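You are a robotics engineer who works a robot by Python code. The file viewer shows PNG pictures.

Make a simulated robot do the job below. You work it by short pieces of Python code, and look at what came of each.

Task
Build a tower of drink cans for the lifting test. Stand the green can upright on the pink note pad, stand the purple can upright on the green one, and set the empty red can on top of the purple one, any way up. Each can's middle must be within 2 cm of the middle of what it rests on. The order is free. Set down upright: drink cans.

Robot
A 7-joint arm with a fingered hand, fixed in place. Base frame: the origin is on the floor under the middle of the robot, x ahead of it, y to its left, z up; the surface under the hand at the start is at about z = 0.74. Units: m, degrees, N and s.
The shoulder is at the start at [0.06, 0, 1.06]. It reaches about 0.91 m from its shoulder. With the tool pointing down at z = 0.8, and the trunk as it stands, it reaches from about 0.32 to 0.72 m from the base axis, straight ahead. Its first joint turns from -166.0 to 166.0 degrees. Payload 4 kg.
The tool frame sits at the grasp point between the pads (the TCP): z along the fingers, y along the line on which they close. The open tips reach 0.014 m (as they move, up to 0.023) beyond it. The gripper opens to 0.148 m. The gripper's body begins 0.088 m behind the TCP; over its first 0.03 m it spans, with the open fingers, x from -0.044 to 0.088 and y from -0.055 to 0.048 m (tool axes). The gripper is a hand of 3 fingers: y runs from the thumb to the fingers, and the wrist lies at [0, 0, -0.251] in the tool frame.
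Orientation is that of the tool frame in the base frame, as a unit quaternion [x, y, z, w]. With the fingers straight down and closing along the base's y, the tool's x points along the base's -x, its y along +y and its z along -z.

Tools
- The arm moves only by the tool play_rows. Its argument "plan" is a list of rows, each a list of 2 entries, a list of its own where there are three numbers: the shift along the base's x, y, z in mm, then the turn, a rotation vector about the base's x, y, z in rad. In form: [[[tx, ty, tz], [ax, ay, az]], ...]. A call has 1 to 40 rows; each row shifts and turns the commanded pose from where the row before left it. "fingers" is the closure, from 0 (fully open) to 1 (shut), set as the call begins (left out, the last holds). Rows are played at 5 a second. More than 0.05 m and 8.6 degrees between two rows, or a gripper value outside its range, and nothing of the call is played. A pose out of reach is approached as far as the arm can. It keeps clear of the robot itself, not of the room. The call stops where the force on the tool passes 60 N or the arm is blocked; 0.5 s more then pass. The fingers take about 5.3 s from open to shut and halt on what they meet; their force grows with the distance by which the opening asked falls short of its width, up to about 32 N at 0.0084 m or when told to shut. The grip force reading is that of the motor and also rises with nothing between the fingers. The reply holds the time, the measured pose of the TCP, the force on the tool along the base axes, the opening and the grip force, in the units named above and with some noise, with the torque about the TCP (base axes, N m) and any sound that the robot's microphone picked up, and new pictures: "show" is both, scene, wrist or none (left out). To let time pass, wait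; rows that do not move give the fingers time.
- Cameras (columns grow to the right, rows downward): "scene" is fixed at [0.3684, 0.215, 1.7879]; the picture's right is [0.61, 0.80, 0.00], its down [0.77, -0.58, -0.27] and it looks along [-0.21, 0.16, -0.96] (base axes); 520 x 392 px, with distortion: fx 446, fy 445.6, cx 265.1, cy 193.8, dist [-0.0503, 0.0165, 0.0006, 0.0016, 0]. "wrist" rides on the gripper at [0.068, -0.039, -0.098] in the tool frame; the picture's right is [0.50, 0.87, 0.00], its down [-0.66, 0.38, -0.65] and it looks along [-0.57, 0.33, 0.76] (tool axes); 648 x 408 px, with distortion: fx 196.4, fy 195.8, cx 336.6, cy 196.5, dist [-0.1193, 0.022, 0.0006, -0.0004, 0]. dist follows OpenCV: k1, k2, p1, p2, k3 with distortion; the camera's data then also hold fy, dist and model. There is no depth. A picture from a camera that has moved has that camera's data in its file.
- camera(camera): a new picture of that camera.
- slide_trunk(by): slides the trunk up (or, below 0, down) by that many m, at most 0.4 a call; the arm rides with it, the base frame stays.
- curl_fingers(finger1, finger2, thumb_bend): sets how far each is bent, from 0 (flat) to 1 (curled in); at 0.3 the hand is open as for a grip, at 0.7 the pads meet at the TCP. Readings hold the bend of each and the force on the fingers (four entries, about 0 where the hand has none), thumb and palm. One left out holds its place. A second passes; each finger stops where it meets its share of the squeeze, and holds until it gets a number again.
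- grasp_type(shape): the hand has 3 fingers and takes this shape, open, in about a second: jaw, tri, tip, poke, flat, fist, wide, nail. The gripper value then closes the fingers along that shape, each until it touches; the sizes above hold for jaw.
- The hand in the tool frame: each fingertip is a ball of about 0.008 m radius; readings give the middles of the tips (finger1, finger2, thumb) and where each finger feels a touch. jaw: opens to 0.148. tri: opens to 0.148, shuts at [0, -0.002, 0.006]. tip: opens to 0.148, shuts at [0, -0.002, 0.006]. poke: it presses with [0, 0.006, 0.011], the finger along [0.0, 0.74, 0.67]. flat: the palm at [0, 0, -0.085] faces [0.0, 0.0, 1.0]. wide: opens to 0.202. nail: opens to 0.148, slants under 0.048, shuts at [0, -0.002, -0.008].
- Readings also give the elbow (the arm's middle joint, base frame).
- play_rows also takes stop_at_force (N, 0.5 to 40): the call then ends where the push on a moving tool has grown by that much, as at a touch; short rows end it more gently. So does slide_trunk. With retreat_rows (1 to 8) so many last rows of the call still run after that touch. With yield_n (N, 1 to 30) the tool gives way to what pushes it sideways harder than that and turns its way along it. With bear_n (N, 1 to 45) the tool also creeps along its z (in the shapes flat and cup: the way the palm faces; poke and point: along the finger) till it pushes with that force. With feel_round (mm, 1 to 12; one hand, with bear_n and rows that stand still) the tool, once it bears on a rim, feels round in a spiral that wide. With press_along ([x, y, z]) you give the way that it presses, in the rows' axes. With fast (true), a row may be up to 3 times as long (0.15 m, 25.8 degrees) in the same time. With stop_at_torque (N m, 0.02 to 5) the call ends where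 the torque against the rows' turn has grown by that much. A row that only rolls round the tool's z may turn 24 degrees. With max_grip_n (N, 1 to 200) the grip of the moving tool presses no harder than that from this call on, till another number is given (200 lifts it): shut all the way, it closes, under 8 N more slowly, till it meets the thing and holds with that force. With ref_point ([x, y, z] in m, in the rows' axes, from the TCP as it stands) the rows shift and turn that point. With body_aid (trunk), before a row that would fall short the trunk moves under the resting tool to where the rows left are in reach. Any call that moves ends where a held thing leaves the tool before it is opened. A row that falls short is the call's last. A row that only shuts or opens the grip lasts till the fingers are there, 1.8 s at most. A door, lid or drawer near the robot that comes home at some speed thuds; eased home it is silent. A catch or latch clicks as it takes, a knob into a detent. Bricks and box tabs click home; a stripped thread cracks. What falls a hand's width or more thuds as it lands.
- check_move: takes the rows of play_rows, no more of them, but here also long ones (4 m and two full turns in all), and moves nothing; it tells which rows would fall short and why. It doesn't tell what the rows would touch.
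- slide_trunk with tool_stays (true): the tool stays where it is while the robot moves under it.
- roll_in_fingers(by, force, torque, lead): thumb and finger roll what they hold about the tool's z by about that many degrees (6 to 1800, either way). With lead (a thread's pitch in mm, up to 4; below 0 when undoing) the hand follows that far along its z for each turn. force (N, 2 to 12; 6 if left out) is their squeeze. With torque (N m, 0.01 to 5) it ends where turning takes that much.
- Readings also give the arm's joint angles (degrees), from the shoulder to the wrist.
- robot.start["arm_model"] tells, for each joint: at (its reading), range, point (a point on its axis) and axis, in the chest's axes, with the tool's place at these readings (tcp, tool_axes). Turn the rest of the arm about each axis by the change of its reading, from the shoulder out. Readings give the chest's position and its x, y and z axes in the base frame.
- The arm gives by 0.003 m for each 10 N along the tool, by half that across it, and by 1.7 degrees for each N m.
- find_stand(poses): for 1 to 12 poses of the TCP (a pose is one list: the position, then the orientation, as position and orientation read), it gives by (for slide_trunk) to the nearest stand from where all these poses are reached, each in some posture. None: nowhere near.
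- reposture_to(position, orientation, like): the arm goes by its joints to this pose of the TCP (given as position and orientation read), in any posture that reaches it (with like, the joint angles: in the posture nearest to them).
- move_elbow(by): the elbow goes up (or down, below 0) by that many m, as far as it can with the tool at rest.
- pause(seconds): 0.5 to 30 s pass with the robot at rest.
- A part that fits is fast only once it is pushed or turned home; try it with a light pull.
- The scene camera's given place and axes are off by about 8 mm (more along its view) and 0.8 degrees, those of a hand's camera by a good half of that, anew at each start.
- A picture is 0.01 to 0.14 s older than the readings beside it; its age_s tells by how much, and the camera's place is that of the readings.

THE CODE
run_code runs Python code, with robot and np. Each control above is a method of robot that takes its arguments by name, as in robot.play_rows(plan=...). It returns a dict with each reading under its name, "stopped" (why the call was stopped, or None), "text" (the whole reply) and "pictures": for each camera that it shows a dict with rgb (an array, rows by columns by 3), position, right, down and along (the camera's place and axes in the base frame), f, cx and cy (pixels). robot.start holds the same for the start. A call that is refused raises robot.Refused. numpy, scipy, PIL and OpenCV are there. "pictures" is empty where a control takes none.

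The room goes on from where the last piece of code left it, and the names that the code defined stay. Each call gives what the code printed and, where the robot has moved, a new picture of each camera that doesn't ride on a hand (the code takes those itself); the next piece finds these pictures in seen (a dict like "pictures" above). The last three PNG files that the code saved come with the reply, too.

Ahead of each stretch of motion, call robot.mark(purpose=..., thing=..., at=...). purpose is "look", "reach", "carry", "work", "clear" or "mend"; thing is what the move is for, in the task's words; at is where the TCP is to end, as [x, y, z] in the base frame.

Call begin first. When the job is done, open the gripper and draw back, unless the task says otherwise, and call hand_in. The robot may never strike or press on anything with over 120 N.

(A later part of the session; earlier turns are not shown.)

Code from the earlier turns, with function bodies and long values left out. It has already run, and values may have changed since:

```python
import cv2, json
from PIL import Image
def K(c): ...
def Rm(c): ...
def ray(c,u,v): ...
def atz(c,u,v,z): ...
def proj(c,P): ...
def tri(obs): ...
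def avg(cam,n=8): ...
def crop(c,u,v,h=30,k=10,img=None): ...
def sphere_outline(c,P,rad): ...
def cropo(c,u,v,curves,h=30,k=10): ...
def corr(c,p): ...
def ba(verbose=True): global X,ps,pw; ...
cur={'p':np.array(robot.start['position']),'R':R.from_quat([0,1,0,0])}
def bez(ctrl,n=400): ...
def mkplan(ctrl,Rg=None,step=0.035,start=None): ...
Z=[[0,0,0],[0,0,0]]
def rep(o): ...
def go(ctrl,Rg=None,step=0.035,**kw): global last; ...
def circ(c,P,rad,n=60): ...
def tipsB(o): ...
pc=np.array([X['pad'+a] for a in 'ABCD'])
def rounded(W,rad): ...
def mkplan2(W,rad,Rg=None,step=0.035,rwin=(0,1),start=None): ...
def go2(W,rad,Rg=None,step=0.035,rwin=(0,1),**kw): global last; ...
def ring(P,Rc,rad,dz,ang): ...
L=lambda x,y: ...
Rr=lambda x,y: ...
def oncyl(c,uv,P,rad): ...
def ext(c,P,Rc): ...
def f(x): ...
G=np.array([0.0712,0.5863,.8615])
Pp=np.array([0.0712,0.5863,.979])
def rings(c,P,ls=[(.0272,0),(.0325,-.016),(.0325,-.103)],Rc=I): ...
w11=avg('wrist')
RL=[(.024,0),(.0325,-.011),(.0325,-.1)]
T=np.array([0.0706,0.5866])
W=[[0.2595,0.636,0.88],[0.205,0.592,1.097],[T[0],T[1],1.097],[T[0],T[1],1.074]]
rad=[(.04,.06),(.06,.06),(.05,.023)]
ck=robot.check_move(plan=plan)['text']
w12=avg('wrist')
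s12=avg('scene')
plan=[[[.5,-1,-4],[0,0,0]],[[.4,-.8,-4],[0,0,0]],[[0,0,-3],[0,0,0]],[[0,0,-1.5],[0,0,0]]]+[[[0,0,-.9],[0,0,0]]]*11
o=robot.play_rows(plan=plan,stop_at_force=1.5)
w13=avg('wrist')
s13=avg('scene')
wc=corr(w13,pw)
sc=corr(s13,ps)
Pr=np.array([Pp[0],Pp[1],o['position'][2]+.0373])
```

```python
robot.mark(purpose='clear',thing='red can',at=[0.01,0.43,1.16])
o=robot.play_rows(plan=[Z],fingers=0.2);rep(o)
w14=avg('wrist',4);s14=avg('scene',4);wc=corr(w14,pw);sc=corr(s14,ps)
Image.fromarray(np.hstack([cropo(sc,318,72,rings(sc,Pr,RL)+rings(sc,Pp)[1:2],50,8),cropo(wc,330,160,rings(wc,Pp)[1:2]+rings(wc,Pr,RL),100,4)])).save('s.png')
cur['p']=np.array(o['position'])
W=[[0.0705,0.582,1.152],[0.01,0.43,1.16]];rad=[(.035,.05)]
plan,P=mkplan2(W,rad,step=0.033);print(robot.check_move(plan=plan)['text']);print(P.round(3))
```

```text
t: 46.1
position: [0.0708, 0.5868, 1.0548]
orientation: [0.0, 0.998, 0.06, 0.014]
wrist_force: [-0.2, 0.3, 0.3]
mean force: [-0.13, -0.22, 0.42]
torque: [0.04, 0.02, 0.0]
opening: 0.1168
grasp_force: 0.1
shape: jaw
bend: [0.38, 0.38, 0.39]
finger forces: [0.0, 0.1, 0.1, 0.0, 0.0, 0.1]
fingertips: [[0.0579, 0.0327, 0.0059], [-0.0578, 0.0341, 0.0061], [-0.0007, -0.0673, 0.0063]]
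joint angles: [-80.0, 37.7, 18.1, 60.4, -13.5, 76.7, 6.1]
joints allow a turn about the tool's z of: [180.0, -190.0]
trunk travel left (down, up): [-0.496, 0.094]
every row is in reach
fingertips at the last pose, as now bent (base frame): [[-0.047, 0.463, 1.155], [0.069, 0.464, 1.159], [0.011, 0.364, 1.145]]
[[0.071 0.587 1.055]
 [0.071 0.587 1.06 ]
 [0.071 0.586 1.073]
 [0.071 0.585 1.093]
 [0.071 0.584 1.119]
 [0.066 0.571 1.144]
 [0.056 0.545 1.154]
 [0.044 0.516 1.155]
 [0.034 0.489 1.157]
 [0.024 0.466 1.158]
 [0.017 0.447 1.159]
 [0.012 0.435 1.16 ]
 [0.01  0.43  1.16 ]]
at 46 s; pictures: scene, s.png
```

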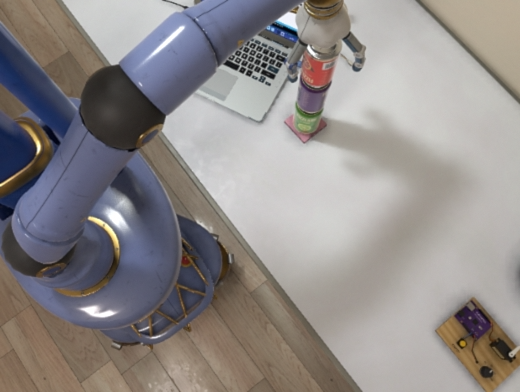

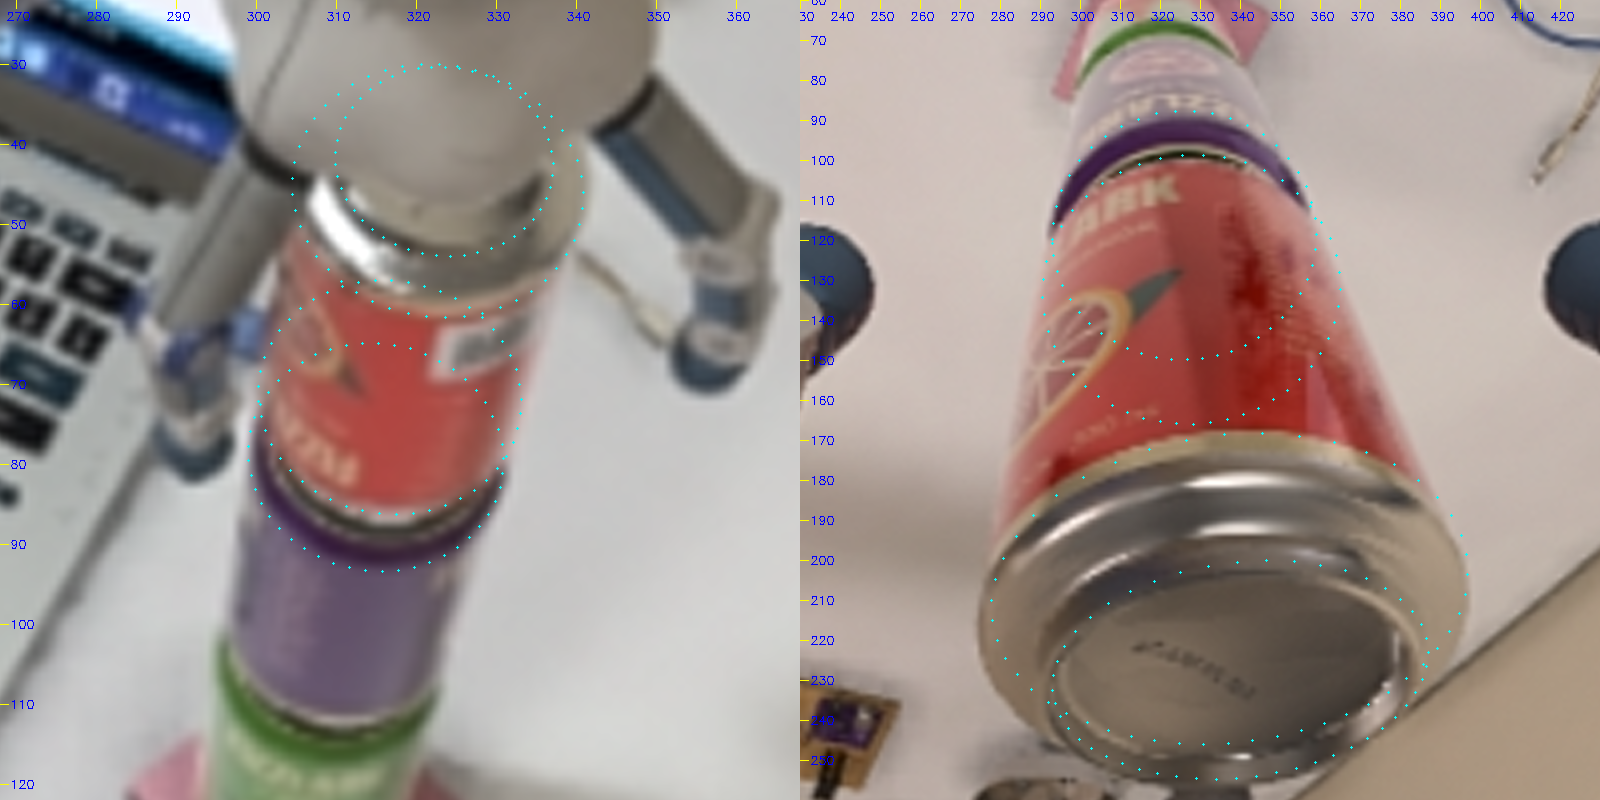

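```python
robot.mark(purpose='clear',thing='red can',at=[0.01,0.43,1.16])
o=go2(W,rad,step=0.033,fingers=0.0)
w15=avg('wrist');s15=avg('scene');wc=corr(w15,pw);sc=corr(s15,ps)
Image.fromarray(np.hstack([cropo(sc,314,85,rings(sc,Pr,RL)+rings(sc,Pp)[1:]+rings(sc,G)[1:]+[proj(sc,pc)],65,6),crop(sc,314,85,65,6)])).save('s.png')
im=cv2.resize(w15['rgb'],None,fx=2,fy=2,interpolation=cv2.INTER_CUBIC)
for cu in rings(wc,Pr,RL)+rings(wc,Pp)[1:]+rings(wc,G)[1:]+[proj(wc,pc)]:
    for p in cu[::2]: cv2.circle(im,(int(p[0]*2+.5),int(p[1]*2+.5)),1,(0,255,255),-1)
Image.fromarray(im).save('w.png')
```

```text
t: 48.8
position: [0.0115, 0.4306, 1.1601]
orientation: [0.0, 0.998, 0.061, 0.015]
wrist_force: [0.7, -0.2, 0.4]
torque: [0.03, 0.03, -0.02]
opening: 0.1473
grasp_force: 0.1
shape: jaw
bend: [0.3, 0.3, 0.3]
finger forces: [0.0, 0.1, 0.0, 0.1, 0.0, 0.1]
fingertips: [[0.0707, 0.041, 0.0048], [-0.071, 0.0413, 0.0047], [-0.0002, -0.0822, 0.0058]]
joint angles: [-78.5, 7.7, 22.1, 85.9, -5.9, 80.5, 10.8]
joints allow a turn about the tool's z of: [160.0, -180.0]
trunk travel left (down, up): [-0.496, 0.094]
at 49 s; pictures: scene, s.png, w.png
```

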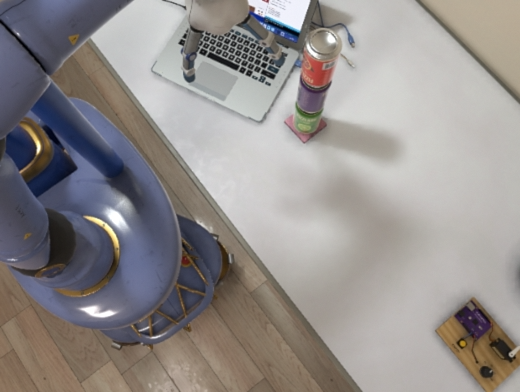

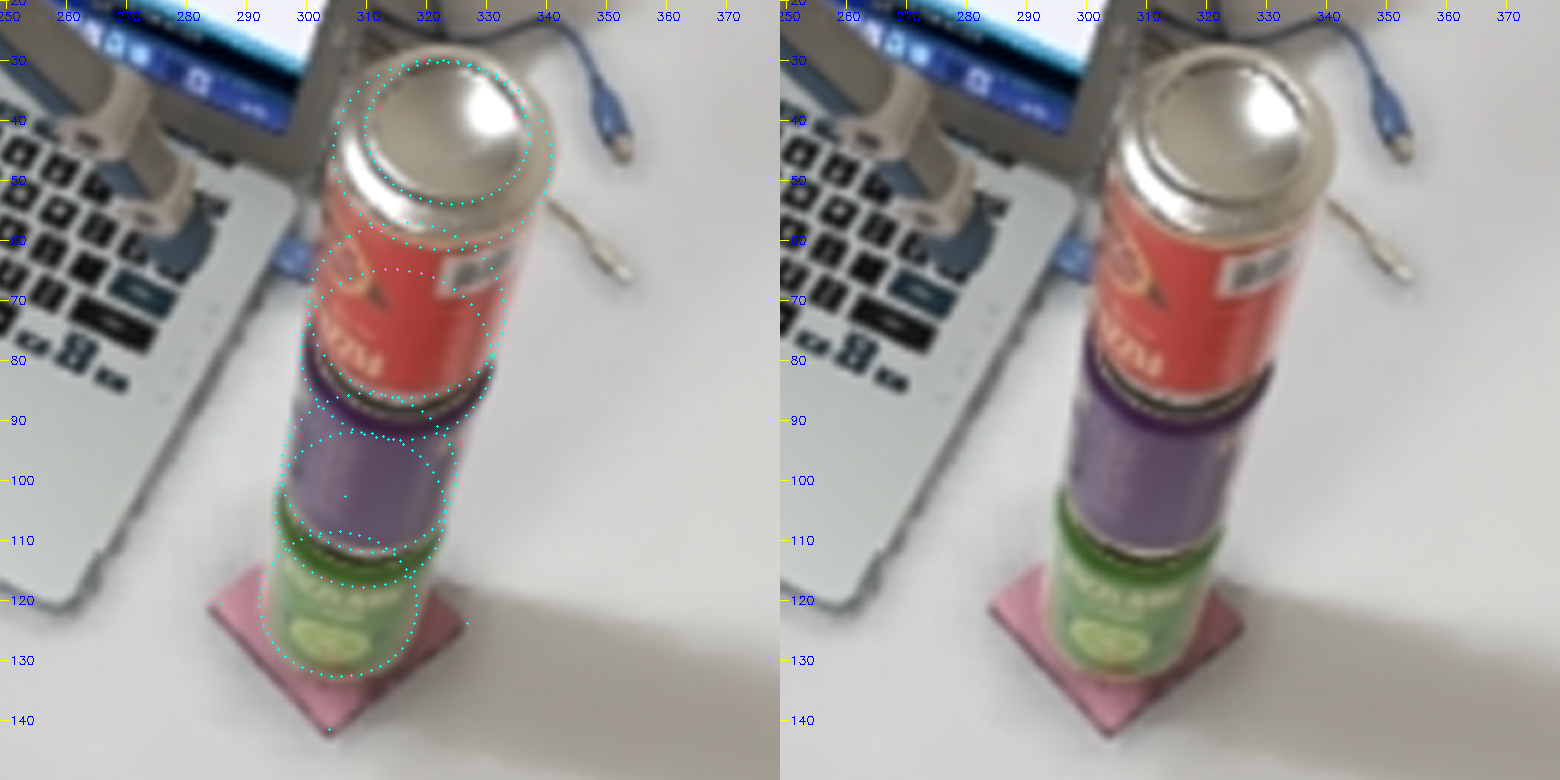

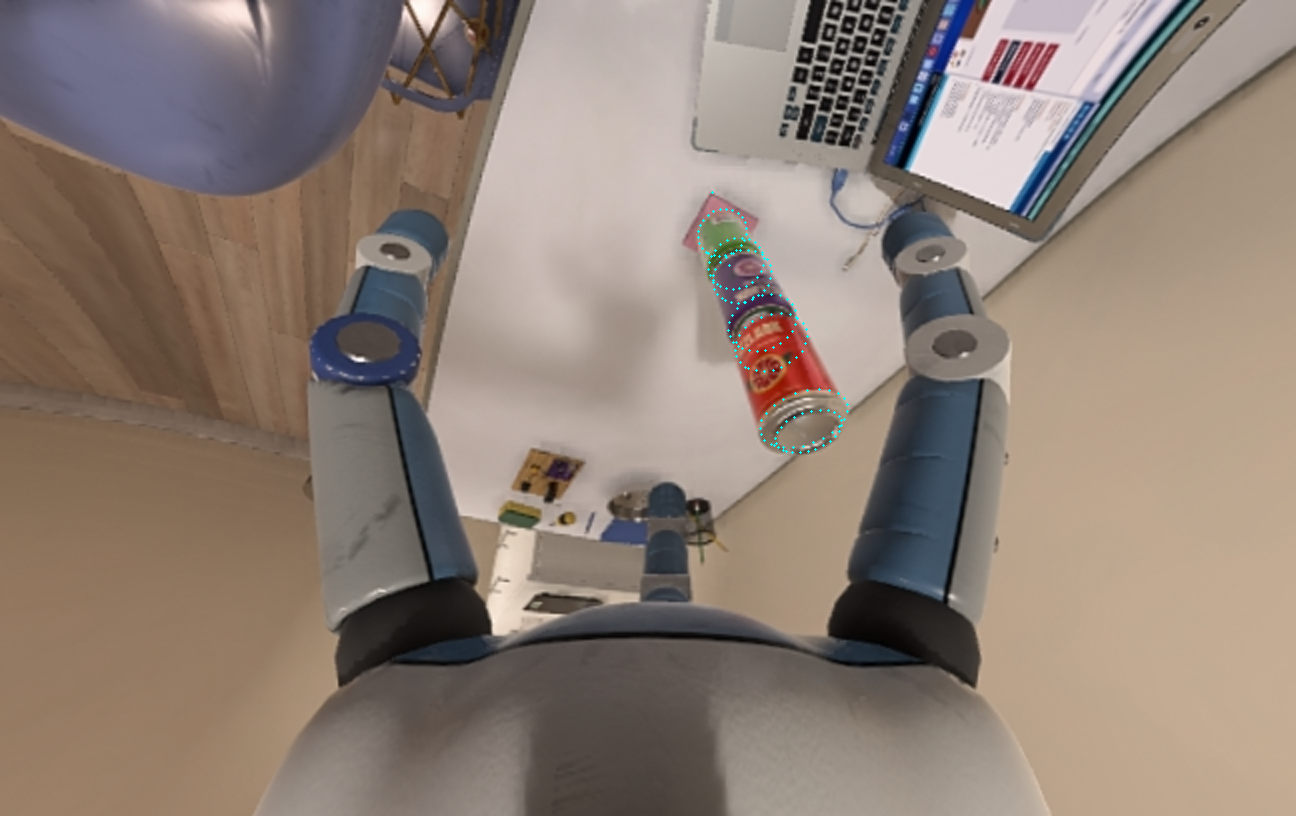

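Request:
hand_in()

```text
Handed in.
```

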